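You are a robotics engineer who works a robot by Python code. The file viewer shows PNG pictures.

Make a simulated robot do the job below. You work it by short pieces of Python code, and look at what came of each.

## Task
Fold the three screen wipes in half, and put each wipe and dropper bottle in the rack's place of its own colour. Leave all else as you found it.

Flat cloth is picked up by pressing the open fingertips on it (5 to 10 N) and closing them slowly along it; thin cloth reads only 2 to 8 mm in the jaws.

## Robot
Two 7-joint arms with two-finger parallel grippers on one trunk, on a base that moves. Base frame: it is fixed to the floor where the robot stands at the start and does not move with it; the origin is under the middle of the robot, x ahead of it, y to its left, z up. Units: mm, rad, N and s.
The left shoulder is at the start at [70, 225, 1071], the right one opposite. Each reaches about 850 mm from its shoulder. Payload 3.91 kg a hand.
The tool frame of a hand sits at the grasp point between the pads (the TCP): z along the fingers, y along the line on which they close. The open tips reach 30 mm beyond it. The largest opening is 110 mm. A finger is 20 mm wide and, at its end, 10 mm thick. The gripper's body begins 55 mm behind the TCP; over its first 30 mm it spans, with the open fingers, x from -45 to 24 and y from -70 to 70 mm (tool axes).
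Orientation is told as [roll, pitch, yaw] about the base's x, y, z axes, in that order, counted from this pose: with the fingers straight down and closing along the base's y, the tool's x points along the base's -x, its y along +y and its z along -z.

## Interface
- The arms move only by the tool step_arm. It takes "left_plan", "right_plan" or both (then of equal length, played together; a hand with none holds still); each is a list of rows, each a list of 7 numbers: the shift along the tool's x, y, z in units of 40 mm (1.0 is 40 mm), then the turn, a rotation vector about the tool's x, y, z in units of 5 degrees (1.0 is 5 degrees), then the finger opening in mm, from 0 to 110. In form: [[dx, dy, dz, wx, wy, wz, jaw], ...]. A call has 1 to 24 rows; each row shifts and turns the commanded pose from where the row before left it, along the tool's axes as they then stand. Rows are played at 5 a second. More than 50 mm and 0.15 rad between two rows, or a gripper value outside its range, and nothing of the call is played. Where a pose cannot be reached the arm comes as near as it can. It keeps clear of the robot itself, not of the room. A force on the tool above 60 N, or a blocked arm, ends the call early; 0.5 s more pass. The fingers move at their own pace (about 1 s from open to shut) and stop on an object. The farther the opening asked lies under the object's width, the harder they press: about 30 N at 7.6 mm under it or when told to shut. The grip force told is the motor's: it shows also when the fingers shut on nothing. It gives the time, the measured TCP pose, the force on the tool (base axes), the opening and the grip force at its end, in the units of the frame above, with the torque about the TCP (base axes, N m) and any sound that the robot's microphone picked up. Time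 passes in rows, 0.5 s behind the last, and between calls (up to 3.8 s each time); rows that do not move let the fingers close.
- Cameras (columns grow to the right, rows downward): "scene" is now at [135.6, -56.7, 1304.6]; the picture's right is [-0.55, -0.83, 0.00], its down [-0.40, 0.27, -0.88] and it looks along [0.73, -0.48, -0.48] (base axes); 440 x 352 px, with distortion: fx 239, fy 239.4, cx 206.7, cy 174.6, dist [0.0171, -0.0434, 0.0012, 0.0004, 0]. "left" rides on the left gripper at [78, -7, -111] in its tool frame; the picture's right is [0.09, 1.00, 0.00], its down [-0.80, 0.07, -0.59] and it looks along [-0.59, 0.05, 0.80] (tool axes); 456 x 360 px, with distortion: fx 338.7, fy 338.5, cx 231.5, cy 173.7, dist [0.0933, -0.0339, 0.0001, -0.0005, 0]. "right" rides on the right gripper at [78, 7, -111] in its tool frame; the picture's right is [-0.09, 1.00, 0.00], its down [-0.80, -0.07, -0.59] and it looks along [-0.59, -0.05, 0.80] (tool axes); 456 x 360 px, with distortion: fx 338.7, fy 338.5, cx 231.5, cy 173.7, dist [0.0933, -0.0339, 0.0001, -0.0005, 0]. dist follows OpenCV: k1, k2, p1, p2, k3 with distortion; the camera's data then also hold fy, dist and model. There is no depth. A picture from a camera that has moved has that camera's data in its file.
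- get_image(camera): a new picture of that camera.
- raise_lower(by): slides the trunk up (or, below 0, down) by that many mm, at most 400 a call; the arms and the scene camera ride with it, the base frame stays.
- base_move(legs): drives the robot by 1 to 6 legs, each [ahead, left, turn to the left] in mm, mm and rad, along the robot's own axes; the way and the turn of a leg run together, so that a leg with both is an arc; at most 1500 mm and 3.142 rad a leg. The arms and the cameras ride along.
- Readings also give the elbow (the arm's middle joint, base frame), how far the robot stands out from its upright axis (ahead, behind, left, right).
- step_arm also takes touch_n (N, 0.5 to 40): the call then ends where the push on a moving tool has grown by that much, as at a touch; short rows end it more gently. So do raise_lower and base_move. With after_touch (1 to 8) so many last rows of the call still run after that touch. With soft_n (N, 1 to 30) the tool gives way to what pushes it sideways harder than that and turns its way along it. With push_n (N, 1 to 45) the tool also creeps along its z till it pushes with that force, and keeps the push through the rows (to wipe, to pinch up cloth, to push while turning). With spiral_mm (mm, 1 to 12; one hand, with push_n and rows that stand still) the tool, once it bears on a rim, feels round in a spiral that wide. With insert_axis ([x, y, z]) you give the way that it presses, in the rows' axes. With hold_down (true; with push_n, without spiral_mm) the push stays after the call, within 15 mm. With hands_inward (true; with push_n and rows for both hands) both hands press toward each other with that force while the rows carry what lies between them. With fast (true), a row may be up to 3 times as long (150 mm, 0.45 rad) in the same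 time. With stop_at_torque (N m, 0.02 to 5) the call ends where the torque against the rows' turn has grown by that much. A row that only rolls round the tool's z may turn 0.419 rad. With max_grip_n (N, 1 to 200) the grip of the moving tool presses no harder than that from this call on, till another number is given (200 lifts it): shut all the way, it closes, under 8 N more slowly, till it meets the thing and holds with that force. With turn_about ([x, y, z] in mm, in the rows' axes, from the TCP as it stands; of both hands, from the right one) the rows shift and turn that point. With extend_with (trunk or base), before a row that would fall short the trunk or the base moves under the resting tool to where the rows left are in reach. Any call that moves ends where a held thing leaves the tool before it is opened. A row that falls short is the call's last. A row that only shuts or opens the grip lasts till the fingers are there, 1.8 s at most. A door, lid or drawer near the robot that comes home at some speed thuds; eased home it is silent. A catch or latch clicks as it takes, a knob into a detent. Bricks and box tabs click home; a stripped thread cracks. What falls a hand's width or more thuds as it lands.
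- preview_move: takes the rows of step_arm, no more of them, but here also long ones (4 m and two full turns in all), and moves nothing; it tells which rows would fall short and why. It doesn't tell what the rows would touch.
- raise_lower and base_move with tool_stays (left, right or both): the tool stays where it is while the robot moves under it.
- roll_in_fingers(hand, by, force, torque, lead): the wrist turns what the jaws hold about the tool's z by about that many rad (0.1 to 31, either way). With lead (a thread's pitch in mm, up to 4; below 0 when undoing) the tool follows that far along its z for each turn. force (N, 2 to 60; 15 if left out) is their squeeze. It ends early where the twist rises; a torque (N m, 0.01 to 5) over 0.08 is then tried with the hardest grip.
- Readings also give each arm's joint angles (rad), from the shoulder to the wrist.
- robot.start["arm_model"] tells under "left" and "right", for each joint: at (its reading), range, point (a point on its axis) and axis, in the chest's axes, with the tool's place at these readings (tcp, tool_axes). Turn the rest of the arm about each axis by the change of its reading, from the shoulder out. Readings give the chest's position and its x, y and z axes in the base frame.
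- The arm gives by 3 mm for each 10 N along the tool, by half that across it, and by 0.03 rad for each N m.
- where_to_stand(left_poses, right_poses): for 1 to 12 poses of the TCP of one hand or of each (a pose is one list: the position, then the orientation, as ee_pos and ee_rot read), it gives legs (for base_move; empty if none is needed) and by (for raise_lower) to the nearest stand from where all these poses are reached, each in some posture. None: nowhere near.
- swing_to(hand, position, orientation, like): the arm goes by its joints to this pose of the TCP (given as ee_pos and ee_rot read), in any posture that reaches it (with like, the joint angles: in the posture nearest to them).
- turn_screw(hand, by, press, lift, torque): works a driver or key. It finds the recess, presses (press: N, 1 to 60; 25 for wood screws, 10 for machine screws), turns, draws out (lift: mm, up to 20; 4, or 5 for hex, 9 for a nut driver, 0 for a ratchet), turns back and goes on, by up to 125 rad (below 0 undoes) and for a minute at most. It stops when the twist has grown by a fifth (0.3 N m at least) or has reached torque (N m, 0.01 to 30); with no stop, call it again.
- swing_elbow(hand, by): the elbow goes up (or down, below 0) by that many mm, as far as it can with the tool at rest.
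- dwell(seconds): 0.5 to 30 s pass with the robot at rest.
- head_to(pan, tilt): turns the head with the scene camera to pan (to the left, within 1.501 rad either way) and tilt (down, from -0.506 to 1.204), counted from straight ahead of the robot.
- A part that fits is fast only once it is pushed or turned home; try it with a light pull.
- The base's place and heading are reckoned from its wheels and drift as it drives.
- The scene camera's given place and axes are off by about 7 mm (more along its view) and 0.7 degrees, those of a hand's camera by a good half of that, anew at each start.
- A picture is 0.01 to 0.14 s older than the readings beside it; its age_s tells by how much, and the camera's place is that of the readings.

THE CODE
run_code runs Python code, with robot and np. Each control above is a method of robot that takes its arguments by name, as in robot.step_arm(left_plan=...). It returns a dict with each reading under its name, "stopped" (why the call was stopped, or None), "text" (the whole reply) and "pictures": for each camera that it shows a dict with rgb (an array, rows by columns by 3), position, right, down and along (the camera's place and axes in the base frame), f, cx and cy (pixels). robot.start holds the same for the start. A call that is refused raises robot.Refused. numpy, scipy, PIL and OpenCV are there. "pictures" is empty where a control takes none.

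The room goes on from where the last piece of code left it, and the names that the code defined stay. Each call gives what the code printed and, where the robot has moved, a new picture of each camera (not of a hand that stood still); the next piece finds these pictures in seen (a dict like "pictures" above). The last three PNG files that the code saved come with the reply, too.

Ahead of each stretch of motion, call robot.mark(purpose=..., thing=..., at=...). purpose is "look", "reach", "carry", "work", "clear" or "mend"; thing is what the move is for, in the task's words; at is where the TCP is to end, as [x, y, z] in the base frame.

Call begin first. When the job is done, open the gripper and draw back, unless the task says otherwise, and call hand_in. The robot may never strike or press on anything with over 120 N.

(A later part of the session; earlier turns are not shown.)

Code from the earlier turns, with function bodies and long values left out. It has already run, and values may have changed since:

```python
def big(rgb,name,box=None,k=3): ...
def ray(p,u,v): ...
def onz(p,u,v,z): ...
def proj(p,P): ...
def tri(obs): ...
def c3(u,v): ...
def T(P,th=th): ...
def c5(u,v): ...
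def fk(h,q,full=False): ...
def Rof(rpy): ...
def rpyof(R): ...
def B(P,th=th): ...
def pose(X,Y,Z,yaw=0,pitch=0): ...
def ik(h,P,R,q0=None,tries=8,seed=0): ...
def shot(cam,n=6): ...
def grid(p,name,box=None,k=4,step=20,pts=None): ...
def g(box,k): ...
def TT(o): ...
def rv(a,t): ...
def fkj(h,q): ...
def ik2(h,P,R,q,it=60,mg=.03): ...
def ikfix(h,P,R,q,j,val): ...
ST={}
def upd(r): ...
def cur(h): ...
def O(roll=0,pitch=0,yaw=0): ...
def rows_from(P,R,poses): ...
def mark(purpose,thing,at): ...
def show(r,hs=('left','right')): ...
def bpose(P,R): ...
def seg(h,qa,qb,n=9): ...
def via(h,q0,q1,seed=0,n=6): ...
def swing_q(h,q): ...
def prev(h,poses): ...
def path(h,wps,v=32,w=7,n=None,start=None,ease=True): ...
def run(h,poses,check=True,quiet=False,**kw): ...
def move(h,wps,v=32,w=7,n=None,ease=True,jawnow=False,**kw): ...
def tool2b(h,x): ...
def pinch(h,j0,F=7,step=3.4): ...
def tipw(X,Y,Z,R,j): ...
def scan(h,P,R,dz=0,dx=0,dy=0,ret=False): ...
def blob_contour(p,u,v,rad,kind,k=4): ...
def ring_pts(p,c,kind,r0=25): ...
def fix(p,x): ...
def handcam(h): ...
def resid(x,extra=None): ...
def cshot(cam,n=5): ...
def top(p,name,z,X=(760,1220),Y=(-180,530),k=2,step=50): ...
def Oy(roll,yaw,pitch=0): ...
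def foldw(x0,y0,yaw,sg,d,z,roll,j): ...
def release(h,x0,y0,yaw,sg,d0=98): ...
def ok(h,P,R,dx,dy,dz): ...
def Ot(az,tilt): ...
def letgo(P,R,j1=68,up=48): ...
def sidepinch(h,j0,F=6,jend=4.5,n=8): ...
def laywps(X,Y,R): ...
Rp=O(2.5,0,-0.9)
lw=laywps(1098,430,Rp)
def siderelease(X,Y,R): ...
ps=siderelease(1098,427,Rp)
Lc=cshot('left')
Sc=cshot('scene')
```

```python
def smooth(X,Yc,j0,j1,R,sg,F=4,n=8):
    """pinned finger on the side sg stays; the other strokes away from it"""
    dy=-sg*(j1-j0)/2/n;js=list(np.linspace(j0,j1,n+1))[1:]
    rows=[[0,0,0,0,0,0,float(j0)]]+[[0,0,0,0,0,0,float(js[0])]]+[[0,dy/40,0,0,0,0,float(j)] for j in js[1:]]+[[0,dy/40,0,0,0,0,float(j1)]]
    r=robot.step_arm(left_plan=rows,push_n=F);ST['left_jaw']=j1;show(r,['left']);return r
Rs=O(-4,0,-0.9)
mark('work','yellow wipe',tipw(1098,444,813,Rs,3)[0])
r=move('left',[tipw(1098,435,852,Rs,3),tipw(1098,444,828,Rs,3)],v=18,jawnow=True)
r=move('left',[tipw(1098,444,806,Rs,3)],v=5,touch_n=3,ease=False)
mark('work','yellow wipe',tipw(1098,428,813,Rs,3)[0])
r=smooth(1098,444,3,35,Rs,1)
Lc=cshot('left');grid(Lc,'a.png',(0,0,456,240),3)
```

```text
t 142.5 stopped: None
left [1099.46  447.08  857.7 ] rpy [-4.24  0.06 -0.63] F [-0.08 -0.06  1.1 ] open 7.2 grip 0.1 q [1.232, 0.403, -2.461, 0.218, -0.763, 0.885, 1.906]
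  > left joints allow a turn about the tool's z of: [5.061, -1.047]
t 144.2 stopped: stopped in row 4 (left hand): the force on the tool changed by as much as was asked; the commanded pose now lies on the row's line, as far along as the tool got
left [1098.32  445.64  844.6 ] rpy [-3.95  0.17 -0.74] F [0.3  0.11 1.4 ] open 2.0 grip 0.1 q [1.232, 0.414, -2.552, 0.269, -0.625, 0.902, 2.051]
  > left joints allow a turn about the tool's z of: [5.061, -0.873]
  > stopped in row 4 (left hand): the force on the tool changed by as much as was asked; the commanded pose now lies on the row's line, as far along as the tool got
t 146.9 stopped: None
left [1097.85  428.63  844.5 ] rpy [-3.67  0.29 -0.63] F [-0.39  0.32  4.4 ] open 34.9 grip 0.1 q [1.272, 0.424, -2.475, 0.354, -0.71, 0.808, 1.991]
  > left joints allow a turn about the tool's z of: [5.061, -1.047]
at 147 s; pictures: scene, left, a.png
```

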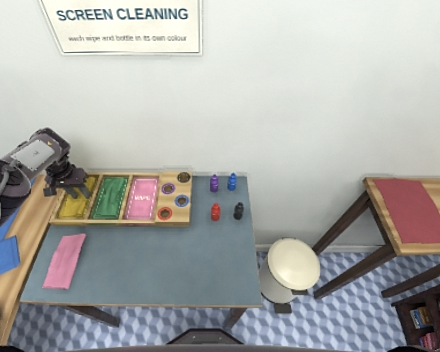

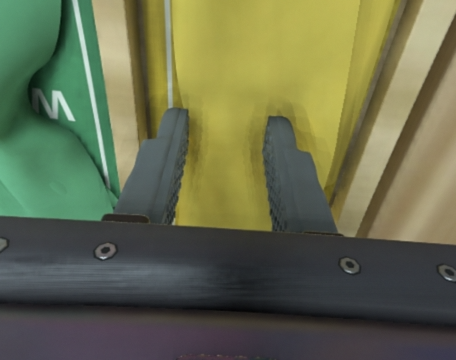

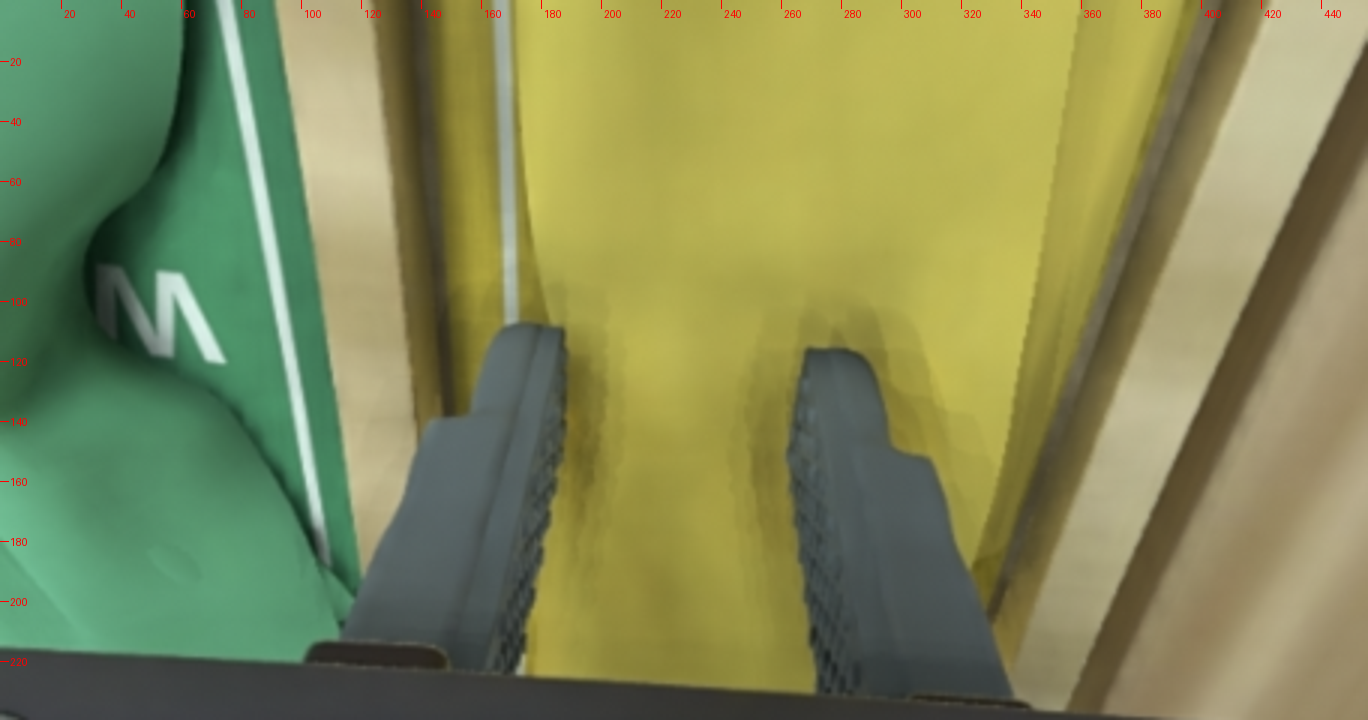

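```python
Lside=Lc
mark('clear','yellow wipe',[1085,400,892])
r=move('left',[([1097,427,862],O(-3,0,-.9),35),([1085,400,892],O(0,0,-.9),60)],v=18)
Lc=cshot('left');grid(Lc,'a.png',(0,0,456,240),3);top(Lc,'b.png',814,X=(1000,1210),Y=(270,510),k=4,step=10)
Sc=cshot('scene');grid(Sc,'c.png',(40,160,140,230),11)
```

```text
t 148.9 stopped: None
left [1083.32  401.33  891.6 ] rpy [-0.46 -0.4  -1.26] F [ 0.26  0.47 -0.2 ] open 60.1 grip 0.0 q [1.457, 0.649, -2.143, 0.827, -0.998, 0.347, 1.859]
  > left joints allow a turn about the tool's z of: [5.061, -1.396]
at 149 s; pictures: scene, left, a.png, b.png, c.png
```

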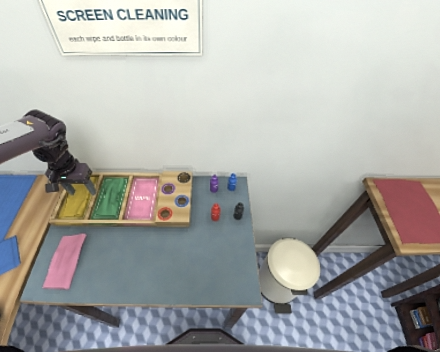

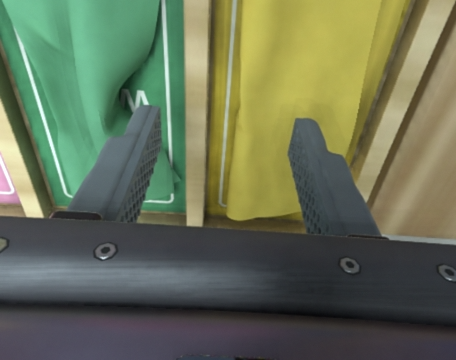

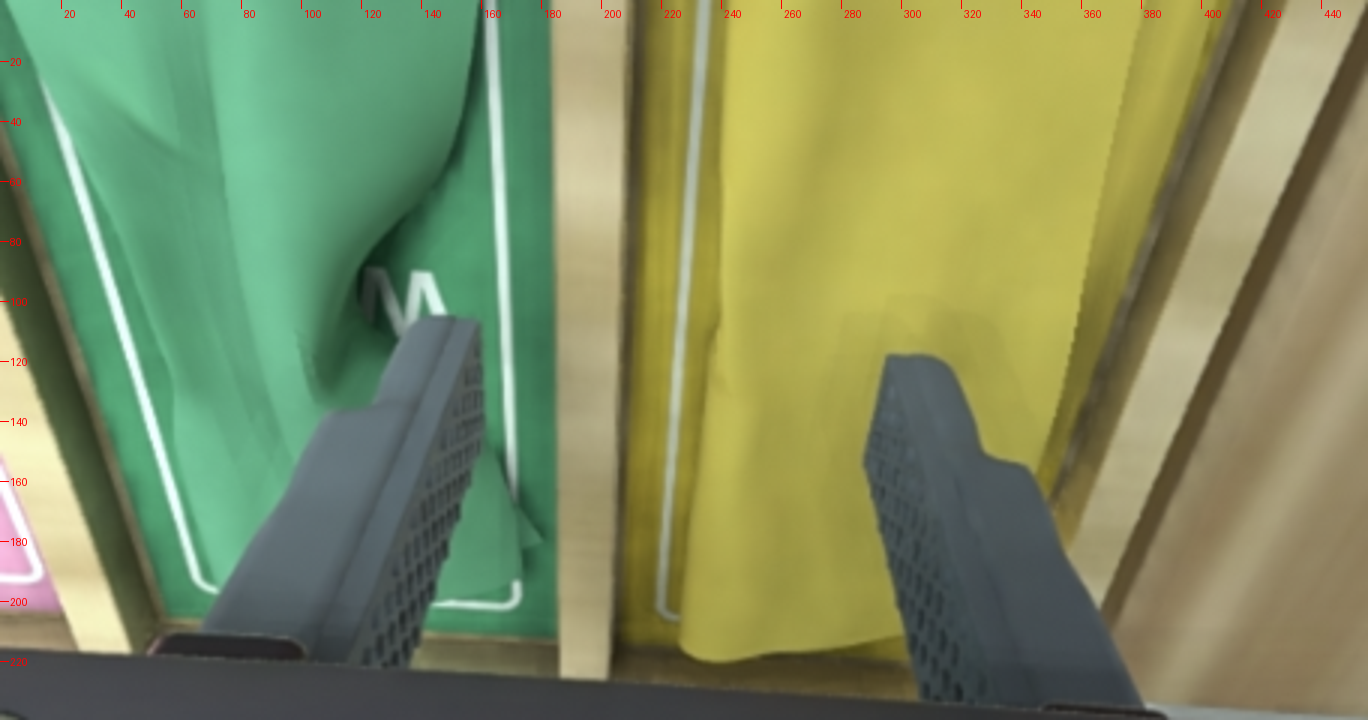

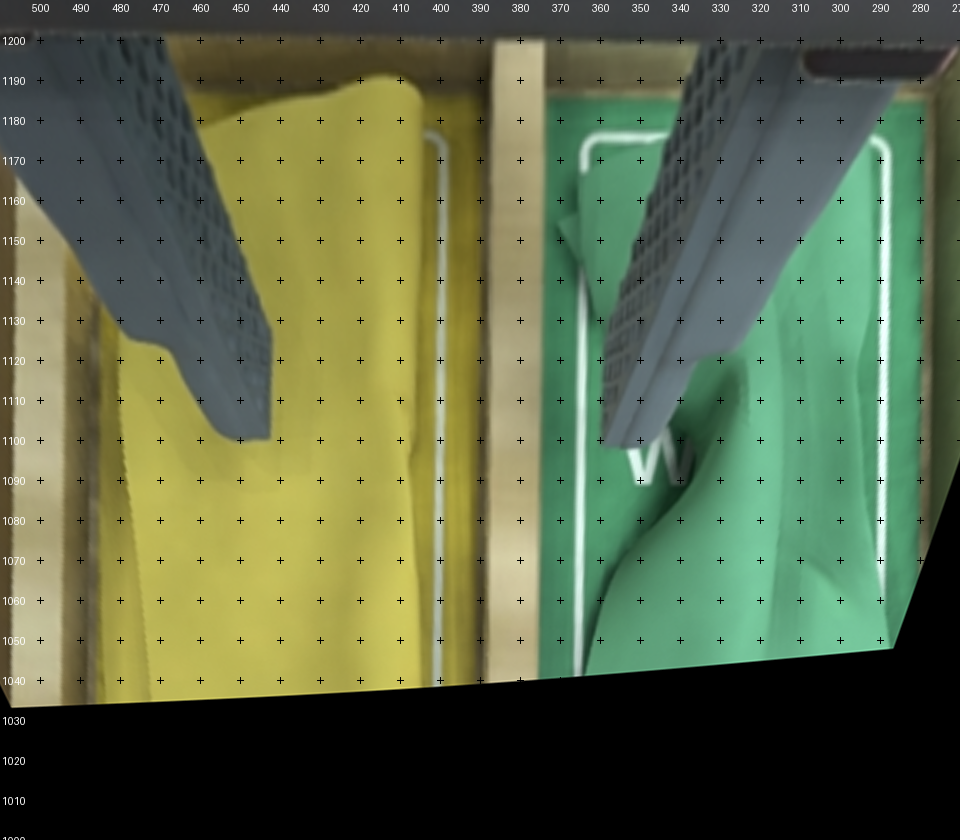

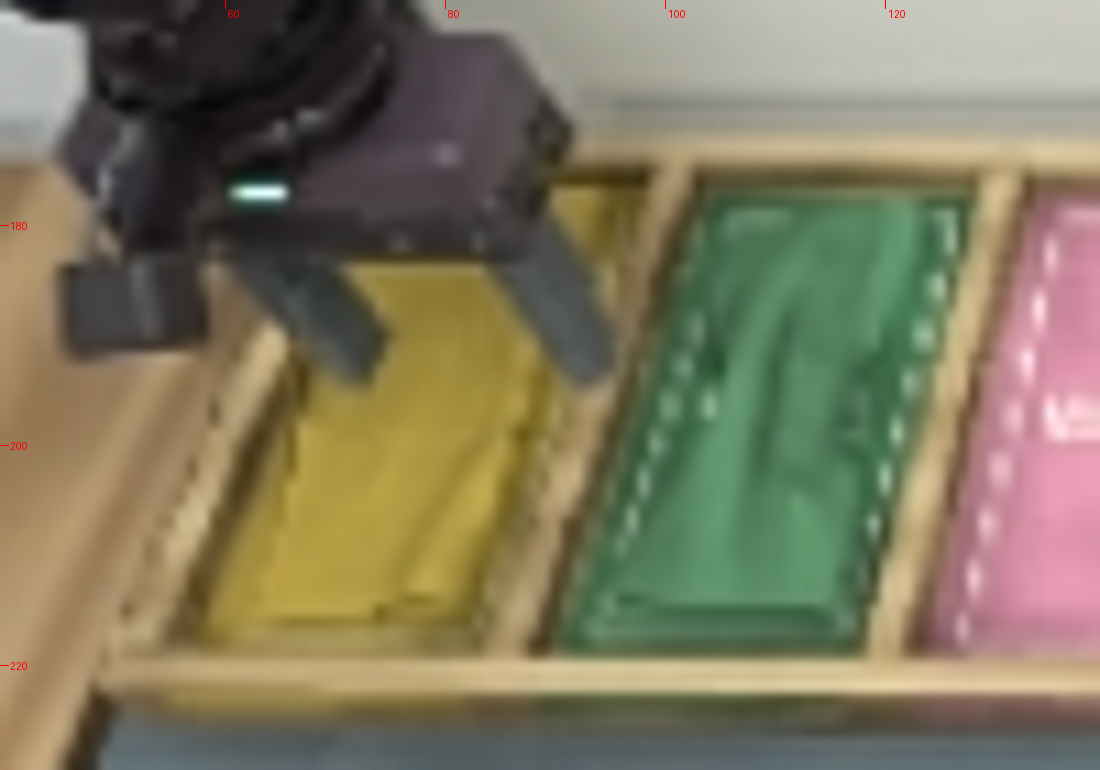

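```python
Rp=O(2.5,0,-0.9)
mark('mend','green wipe',tipw(1097,304,814,Rp,23)[0])
r=move('left',[tipw(1096,325,862,Rp,23),tipw(1097,304,842,Rp,23)],v=22,jawnow=True)
Lc=cshot('left');grid(Lc,'a.png',(0,0,456,240),3);top(Lc,'b.png',816,X=(1020,1200),Y=(250,400),k=5,step=10)
```

```text
t 150.9 stopped: None
left [1097.88  301.67  872.  ] rpy [ 2.86  0.23 -0.74] F [-0.16 -0.91 -0.1 ] open 26.7 grip 0.7 q [1.398, 0.452, -2.075, 0.801, -1.052, 0.223, 2.018]
  > left joints allow a turn about the tool's z of: [5.236, -1.396]
at 151 s; pictures: scene, left, a.png, b.png
```

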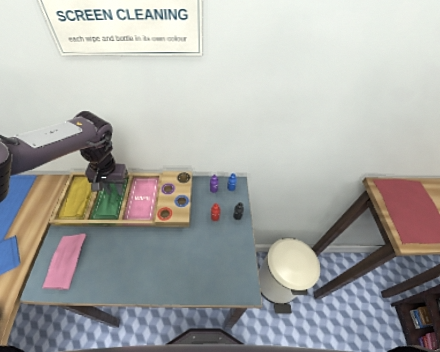

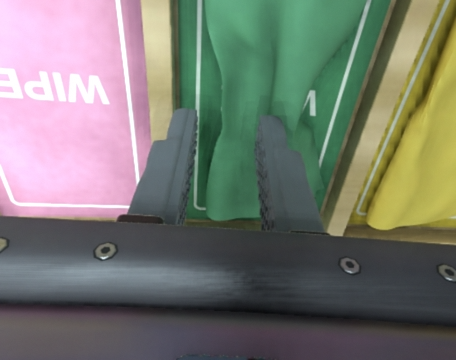

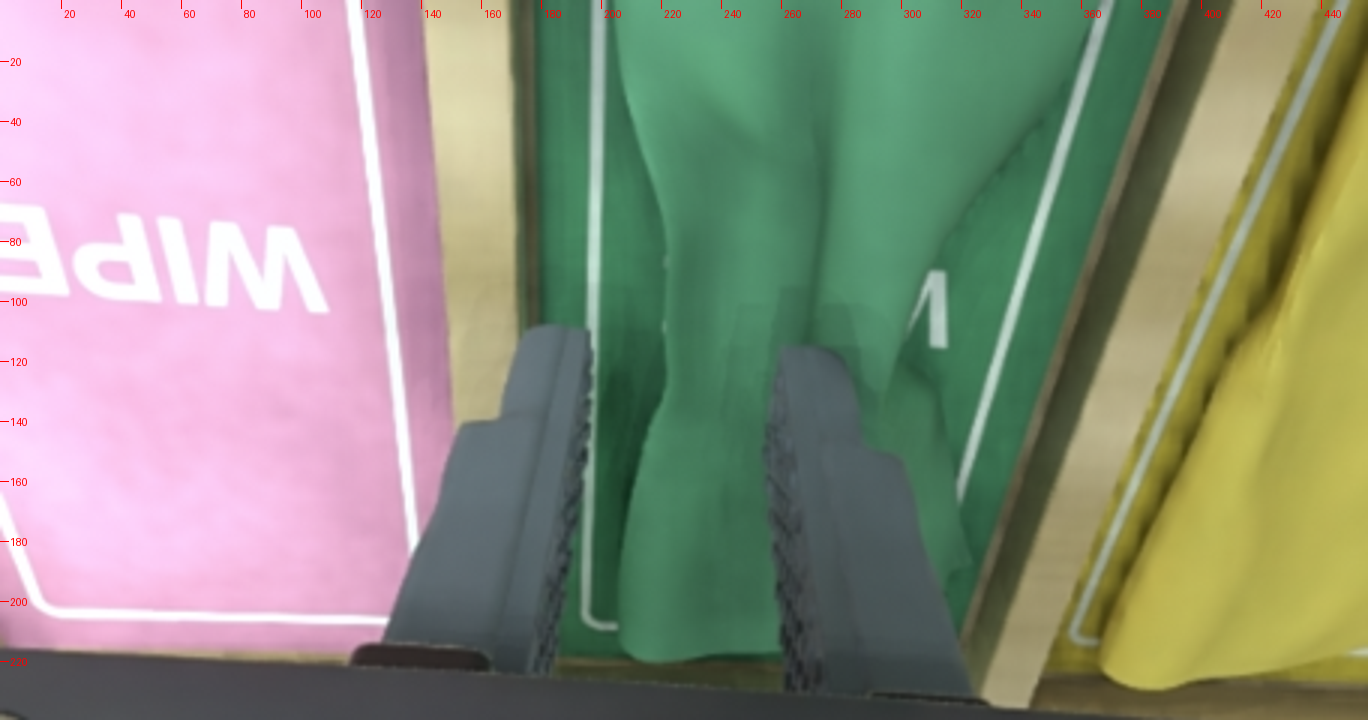

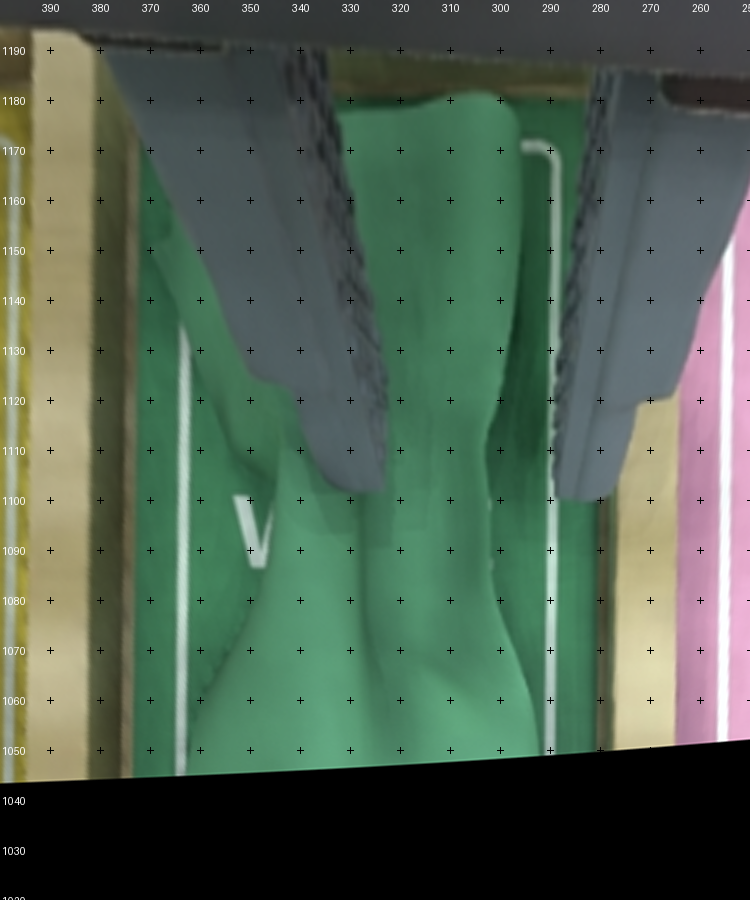

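```python
mark('mend','green wipe',tipw(1097,307,814,Rp,24)[0])
r=move('left',[tipw(1097,307,832,Rp,24),tipw(1097,307,806,Rp,24)],v=6,touch_n=4,ease=False,jawnow=True)
Lc=cshot('left');grid(Lc,'b.png',(0,0,456,240),3)
r=sidepinch('left',24,F=5,n=5)
Lc=cshot('left');grid(Lc,'a.png',(0,0,456,240),3)
```

```text
t 153.1 stopped: stopped in row 7 (left hand): the force on the tool changed by as much as was asked; the commanded pose now lies on the row's line, as far along as the tool got
left [1097.84  304.73  844.1 ] rpy [ 2.52 -0.17 -0.74] F [ 0.41 -0.18  1.4 ] open 24.1 grip 0.0 q [1.328, 0.415, -2.072, 0.71, -1.004, 0.237, 1.991]
  > left joints allow a turn about the tool's z of: [5.236, -5.585]
  > stopped in row 7 (left hand): the force on the tool changed by as much as was asked; the commanded pose now lies on the row's line, as far along as the tool got
t 155.5 stopped: None
left [1099.33  314.32  845.6 ] rpy [ 2.64 -0.06 -1.09] F [1.23 0.23 4.2 ] open 2.2 grip 29.8 q [1.325, 0.417, -2.077, 0.681, -1.004, 0.255, 1.96]
  > left joints allow a turn about the tool's z of: [5.236, -5.585]
at 156 s; pictures: scene, left, b.png, a.png
```

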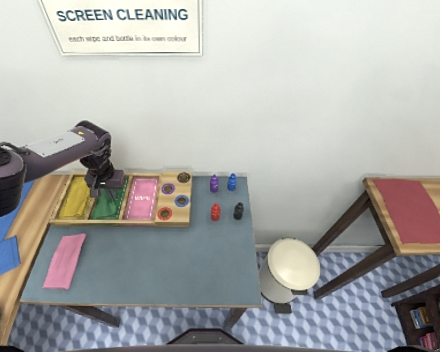

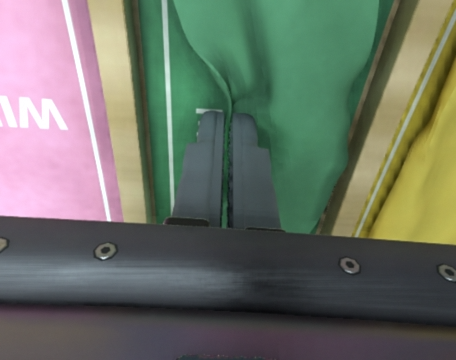

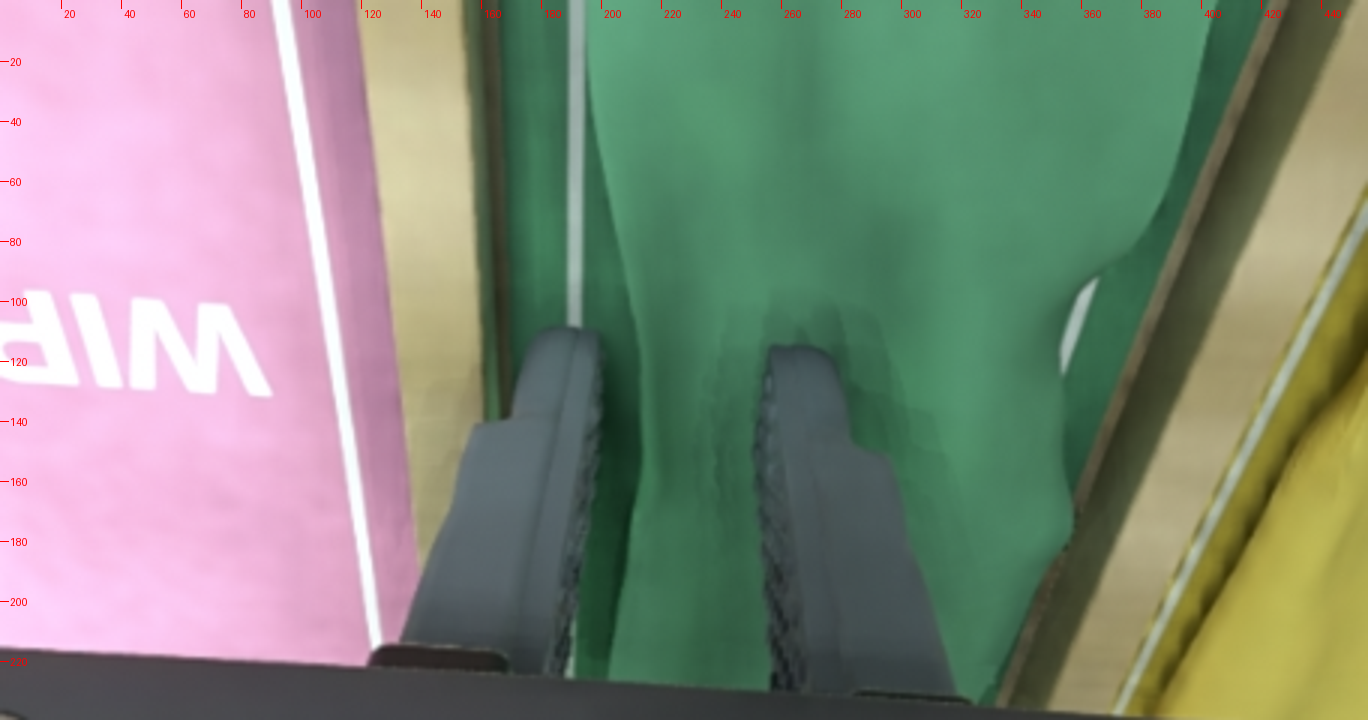

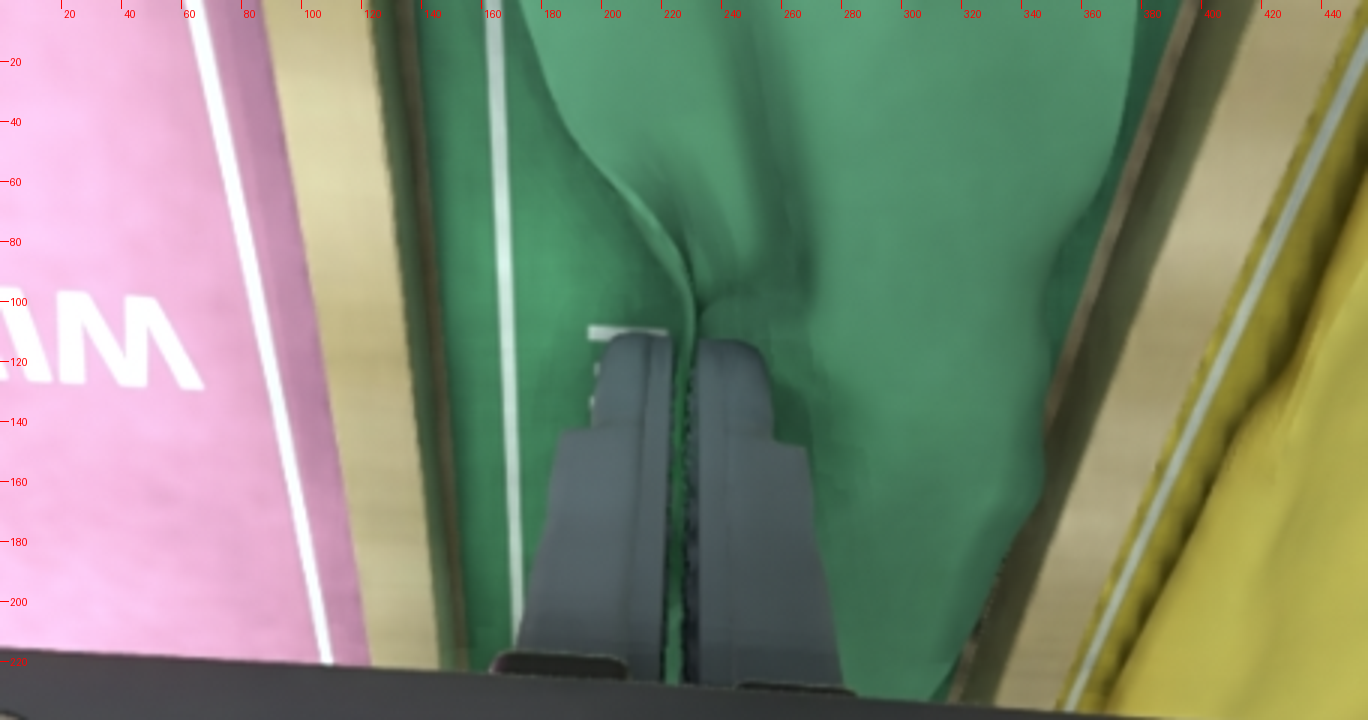

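```python
mark('mend','green wipe',tipw(1098,368,880,Rp,0)[0])
r=move('left',[tipw(1098,322,845,Rp,0),tipw(1098,342,872,Rp,0),tipw(1098,368,880,Rp,0)],v=14)
Lc=cshot('left');grid(Lc,'a.png',(0,0,456,240),3)
Sc=cshot('scene');grid(Sc,'c.png',(40,150,140,230),11)
```

```text
t 157.7 stopped: None
left [1095.32  366.62  907.  ] rpy [ 2.12  0.   -0.74] F [-0.31 -0.25 -0.5 ] open 2.3 grip 12.7 q [1.454, 0.588, -2.044, 0.819, -1.105, 0.244, 1.881]
  > left joints allow a turn about the tool's z of: [5.236, -1.396]
at 158 s; pictures: scene, left, a.png, c.png
```

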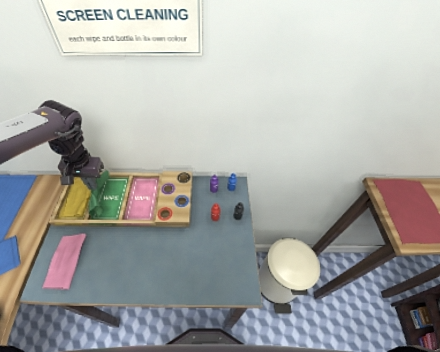

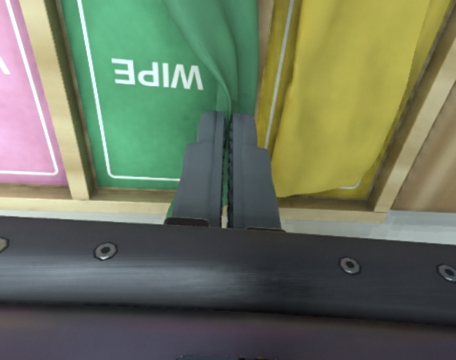

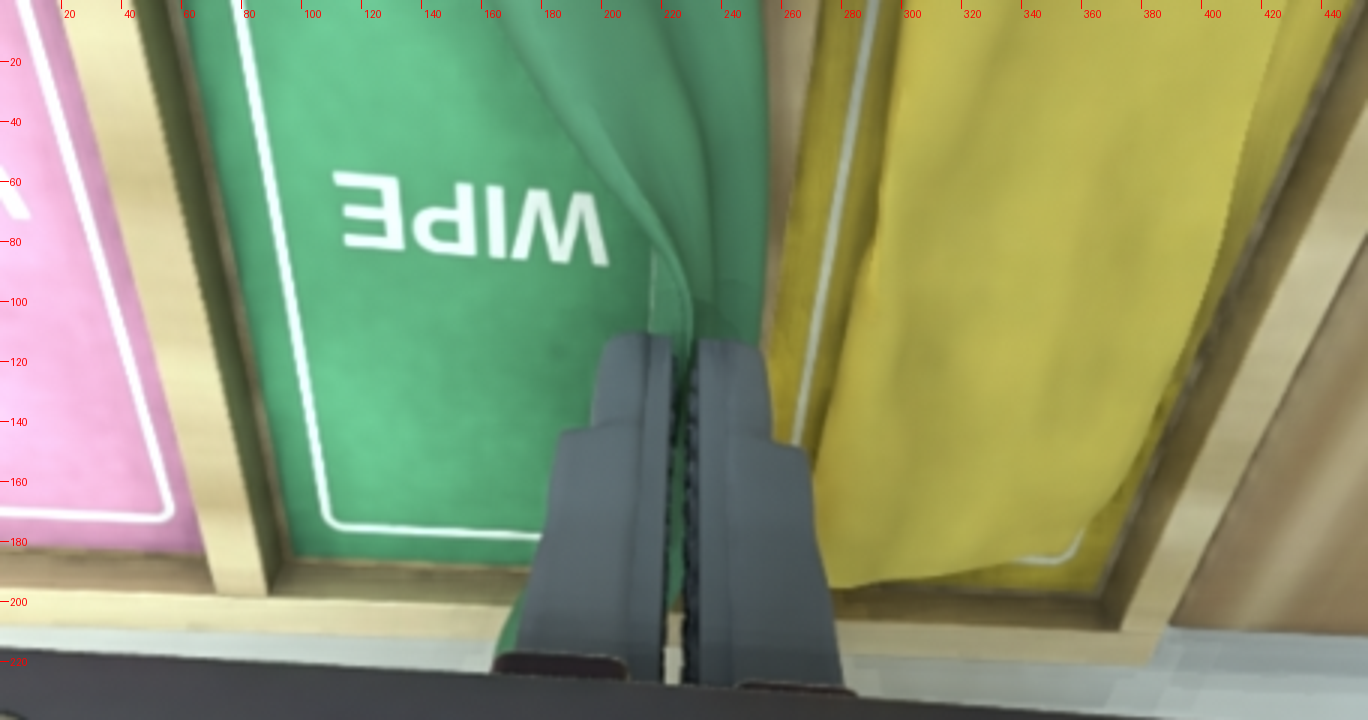

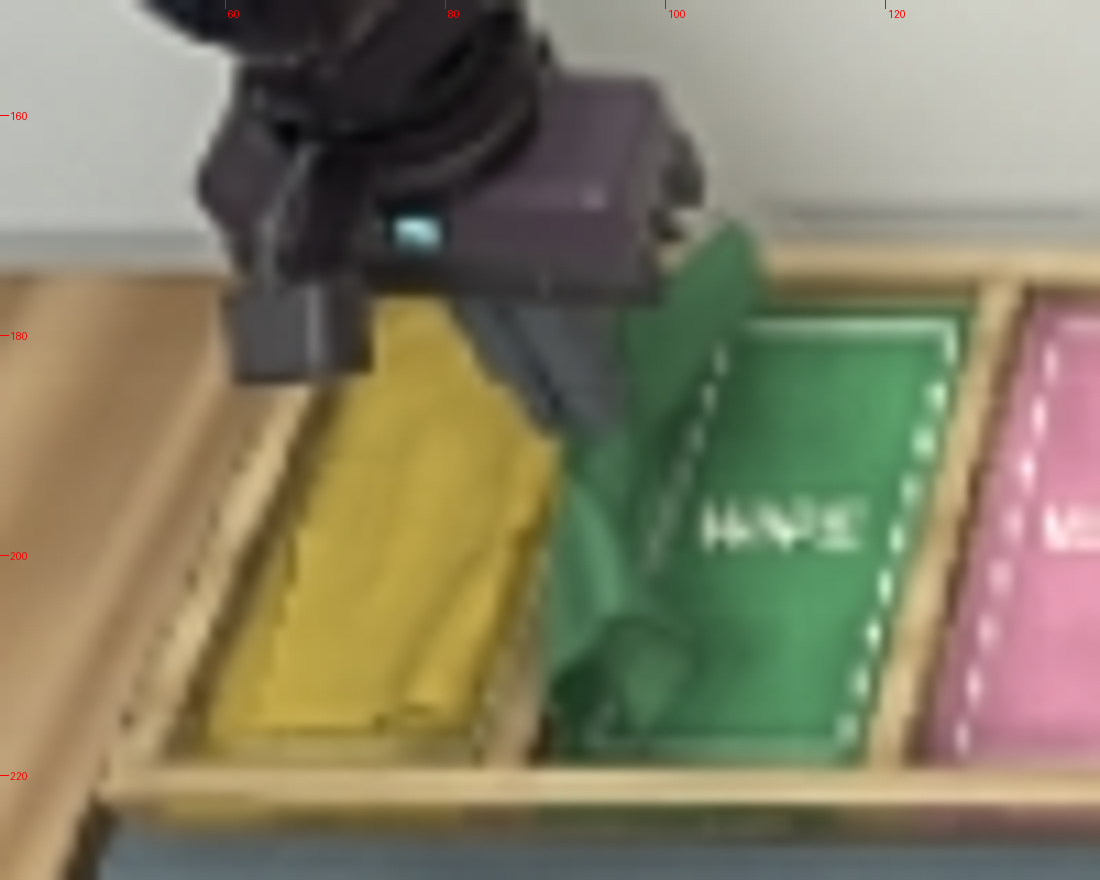

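```python
wps=[tipw(1096,385,892,Rp,0),tipw(1096,402,890,Rp,0),tipw(1096,398,868,Rp,0),tipw(1096,372,848,Rp,0),tipw(1096,342,834,Rp,0),tipw(1096,319,823,Rp,0),tipw(1096,310,819,Rp,0)]
mark('mend','green wipe',wps[-1][0])
r=move('left',wps,v=10)
Lc=cshot('left');grid(Lc,'a.png',(0,0,456,240),3);top(Lc,'b.png',816,X=(1020,1200),Y=(250,400),k=5,step=10)
Sc=cshot('scene');grid(Sc,'c.png',(40,150,140,230),11)
```

```text
t 163.5 stopped: None
left [1096.08  310.38  848.2 ] rpy [ 2.58  0.06 -1.09] F [ 0.19 -0.23  1.2 ] open 2.3 grip 12.7 q [1.332, 0.431, -2.051, 0.712, -1.025, 0.223, 1.963]
  > left joints allow a turn about the tool's z of: [5.236, -5.585]
at 164 s; pictures: scene, left, a.png, b.png, c.png
```

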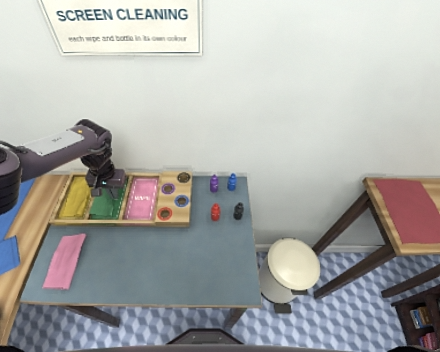

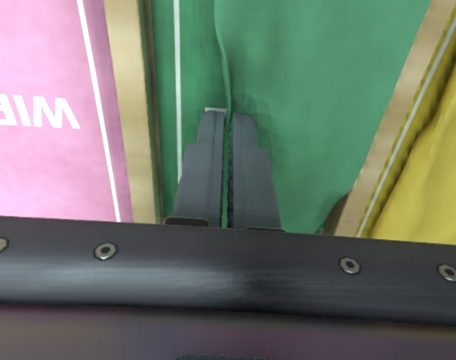

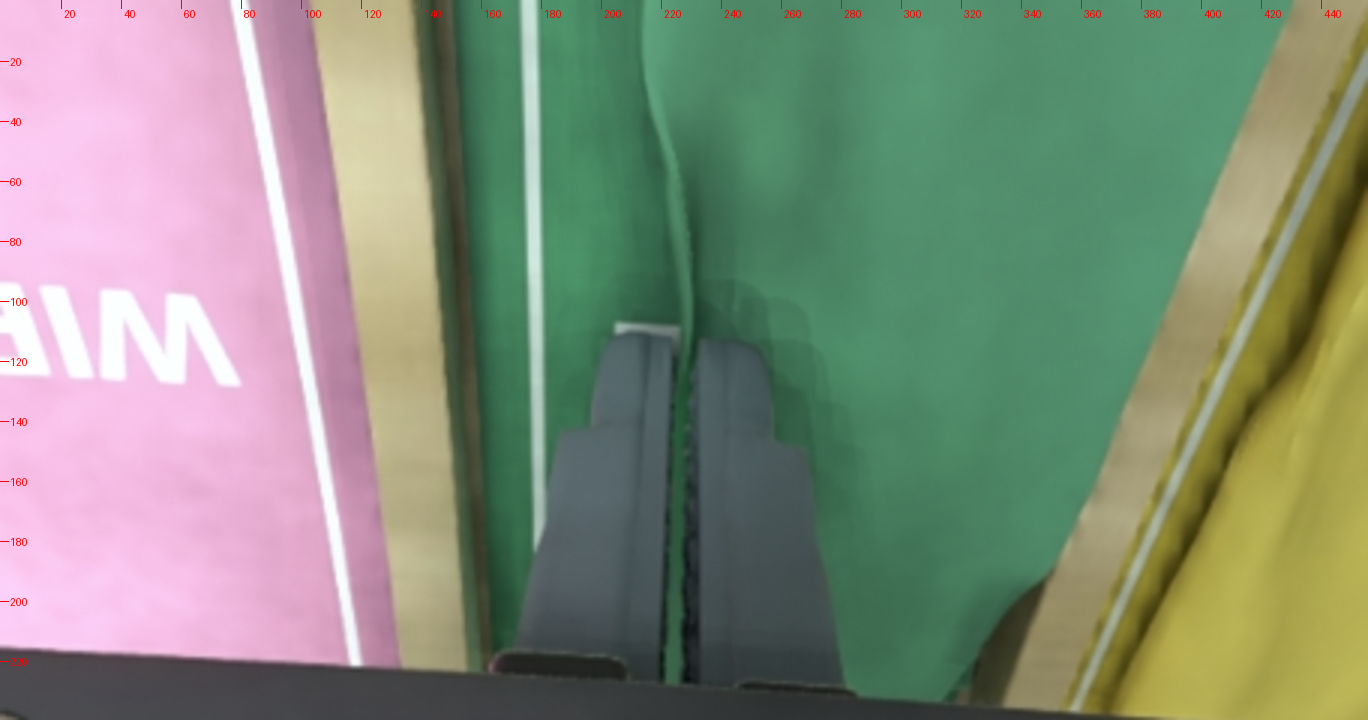

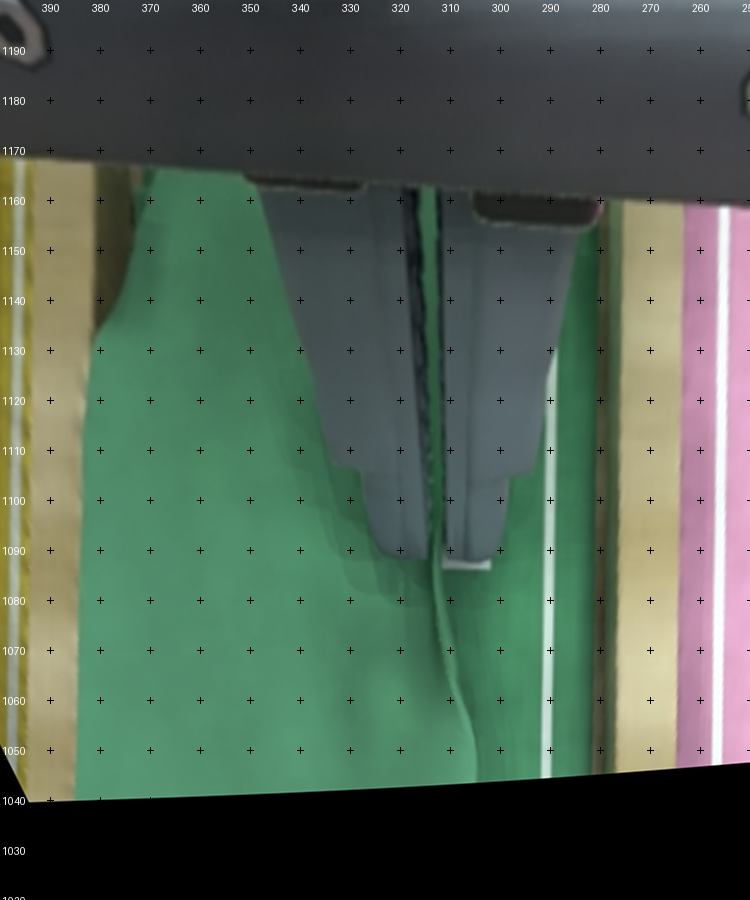

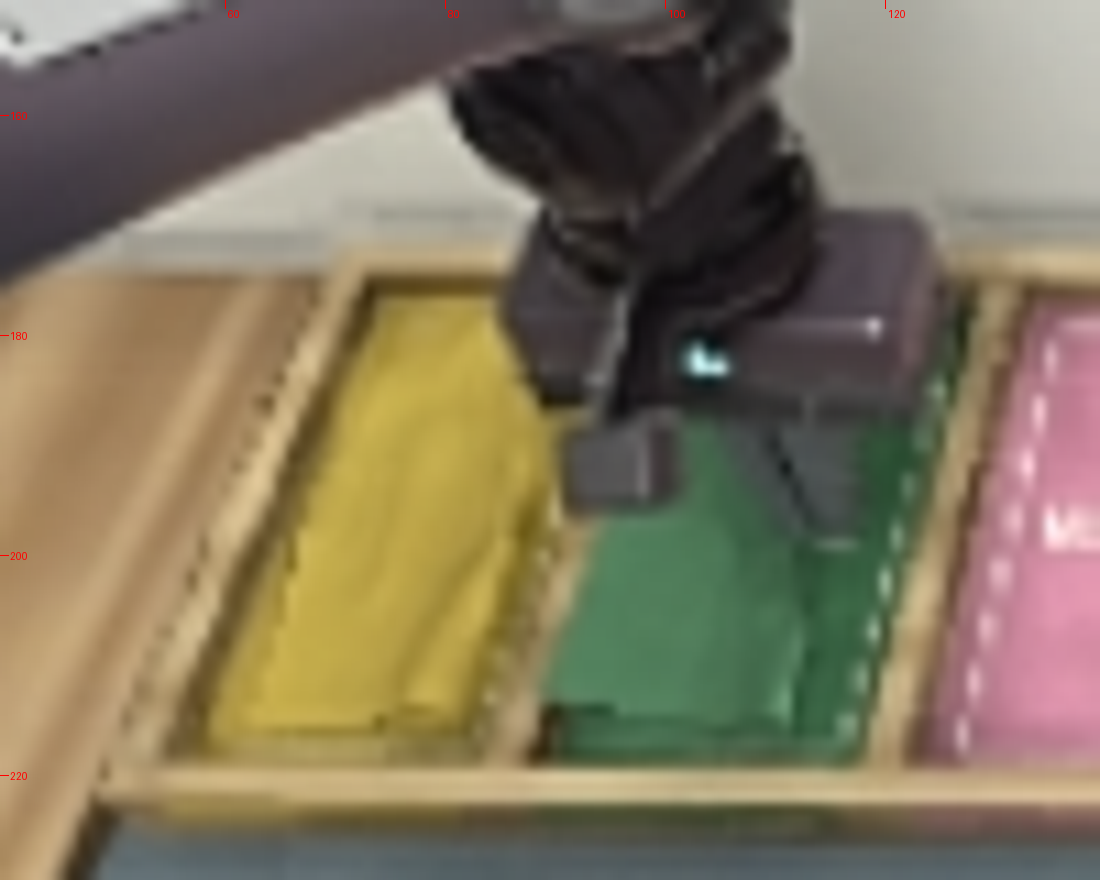

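```python
mark('mend','green wipe',tipw(1096,301,816,Rp,0)[0])
r=move('left',[tipw(1096,301,816.5,Rp,0)],v=5)
Lc=cshot('left');grid(Lc,'a.png',(0,0,456,240),3);top(Lc,'b.png',816,X=(1020,1200),Y=(250,400),k=5,step=10)
```

```text
t 164.6 stopped: None
left [1096.42  299.19  846.2 ] rpy [ 2.64  0.06 -1.09] F [-0.69  0.85  1.1 ] open 2.5 grip 12.5 q [1.326, 0.417, -2.042, 0.717, -1.028, 0.209, 1.979]
  > left joints allow a turn about the tool's z of: [5.236, -5.585]
at 165 s; pictures: scene, left, a.png, b.png
```

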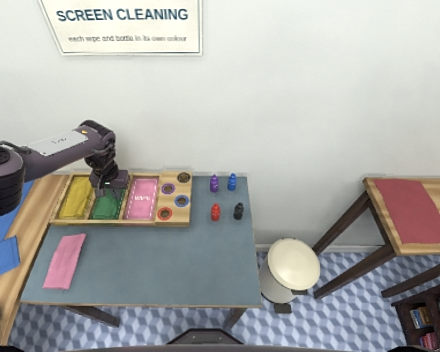

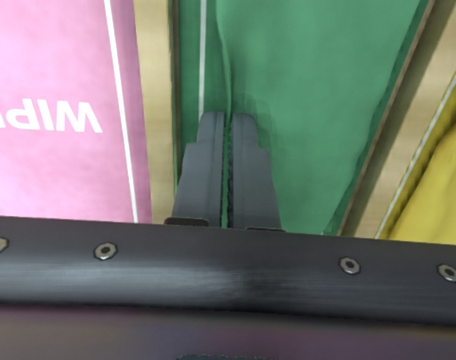

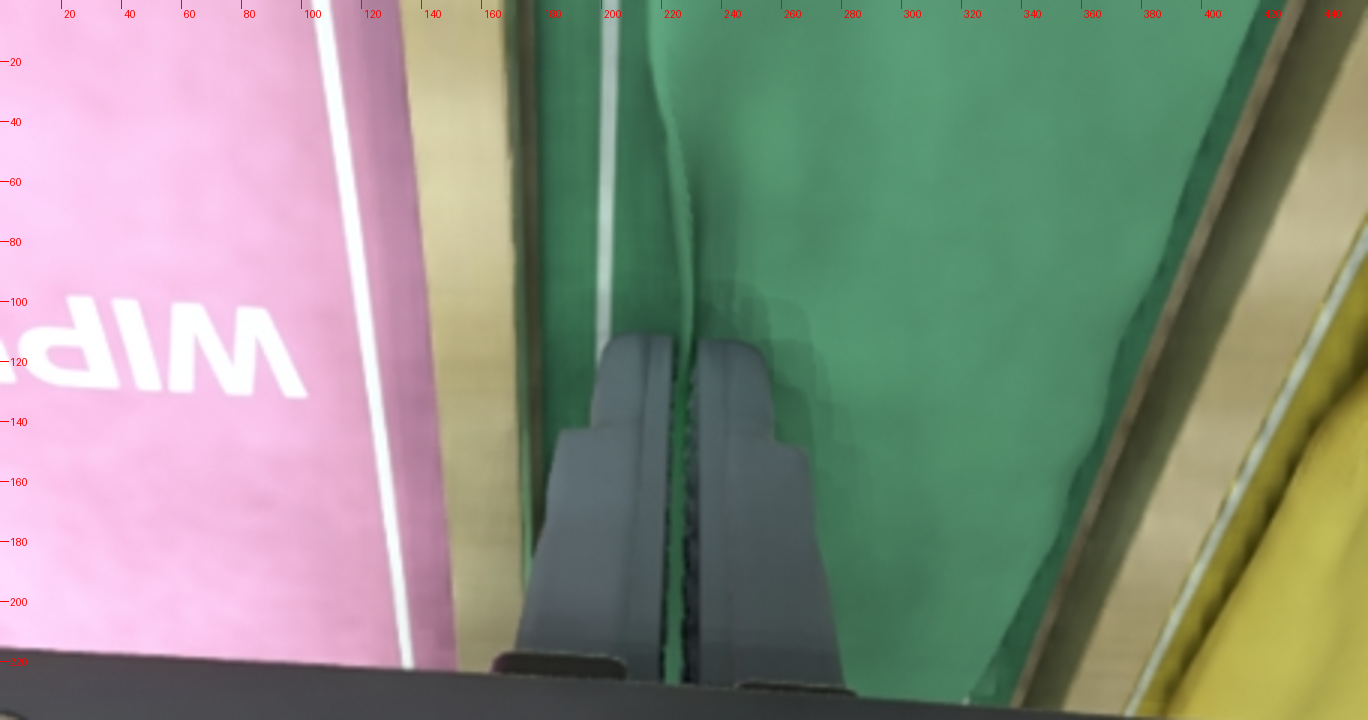

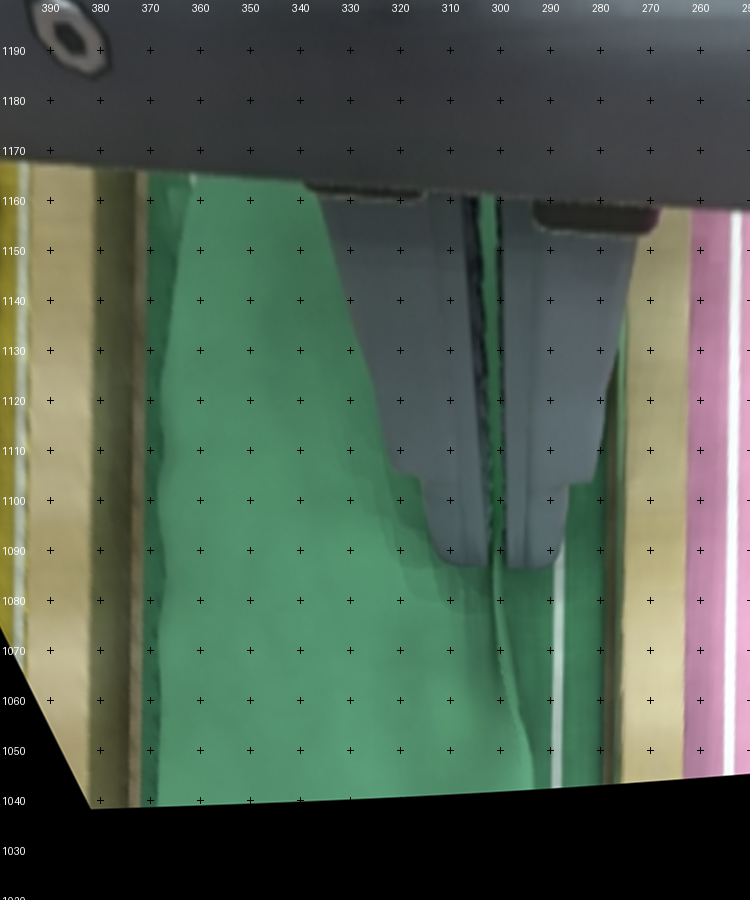

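```python
ps=[tipw(1096,301,816.5,Rp,7),tipw(1096,301,816.5,Rp,13),tipw(1096,301,819,Rp,13),tipw(1096,301,828,Rp,16),tipw(1095,304,838,Rp,20),tipw(1094,314,845,O(0,0,-.9),20)]
mark('clear','green wipe',ps[-1][0])
r=run('left',ps)
Lc=cshot('left');grid(Lc,'a.png',(0,0,456,240),3);top(Lc,'b.png',816,X=(1020,1200),Y=(250,400),k=5,step=10)
Sc=cshot('scene');grid(Sc,'c.png',(40,150,140,230),11)
```

```text
t 166.4 stopped: None
left [1094.92  314.34  875.5 ] rpy [ 0.17 -0.11 -0.57] F [-0.08  0.58  0.  ] open 20.3 grip 0.0 q [1.381, 0.511, -2.004, 0.808, -1.065, 0.222, 1.953]
  > left joints allow a turn about the tool's z of: [5.236, -1.396]
at 166 s; pictures: scene, left, a.png, b.png, c.png
```

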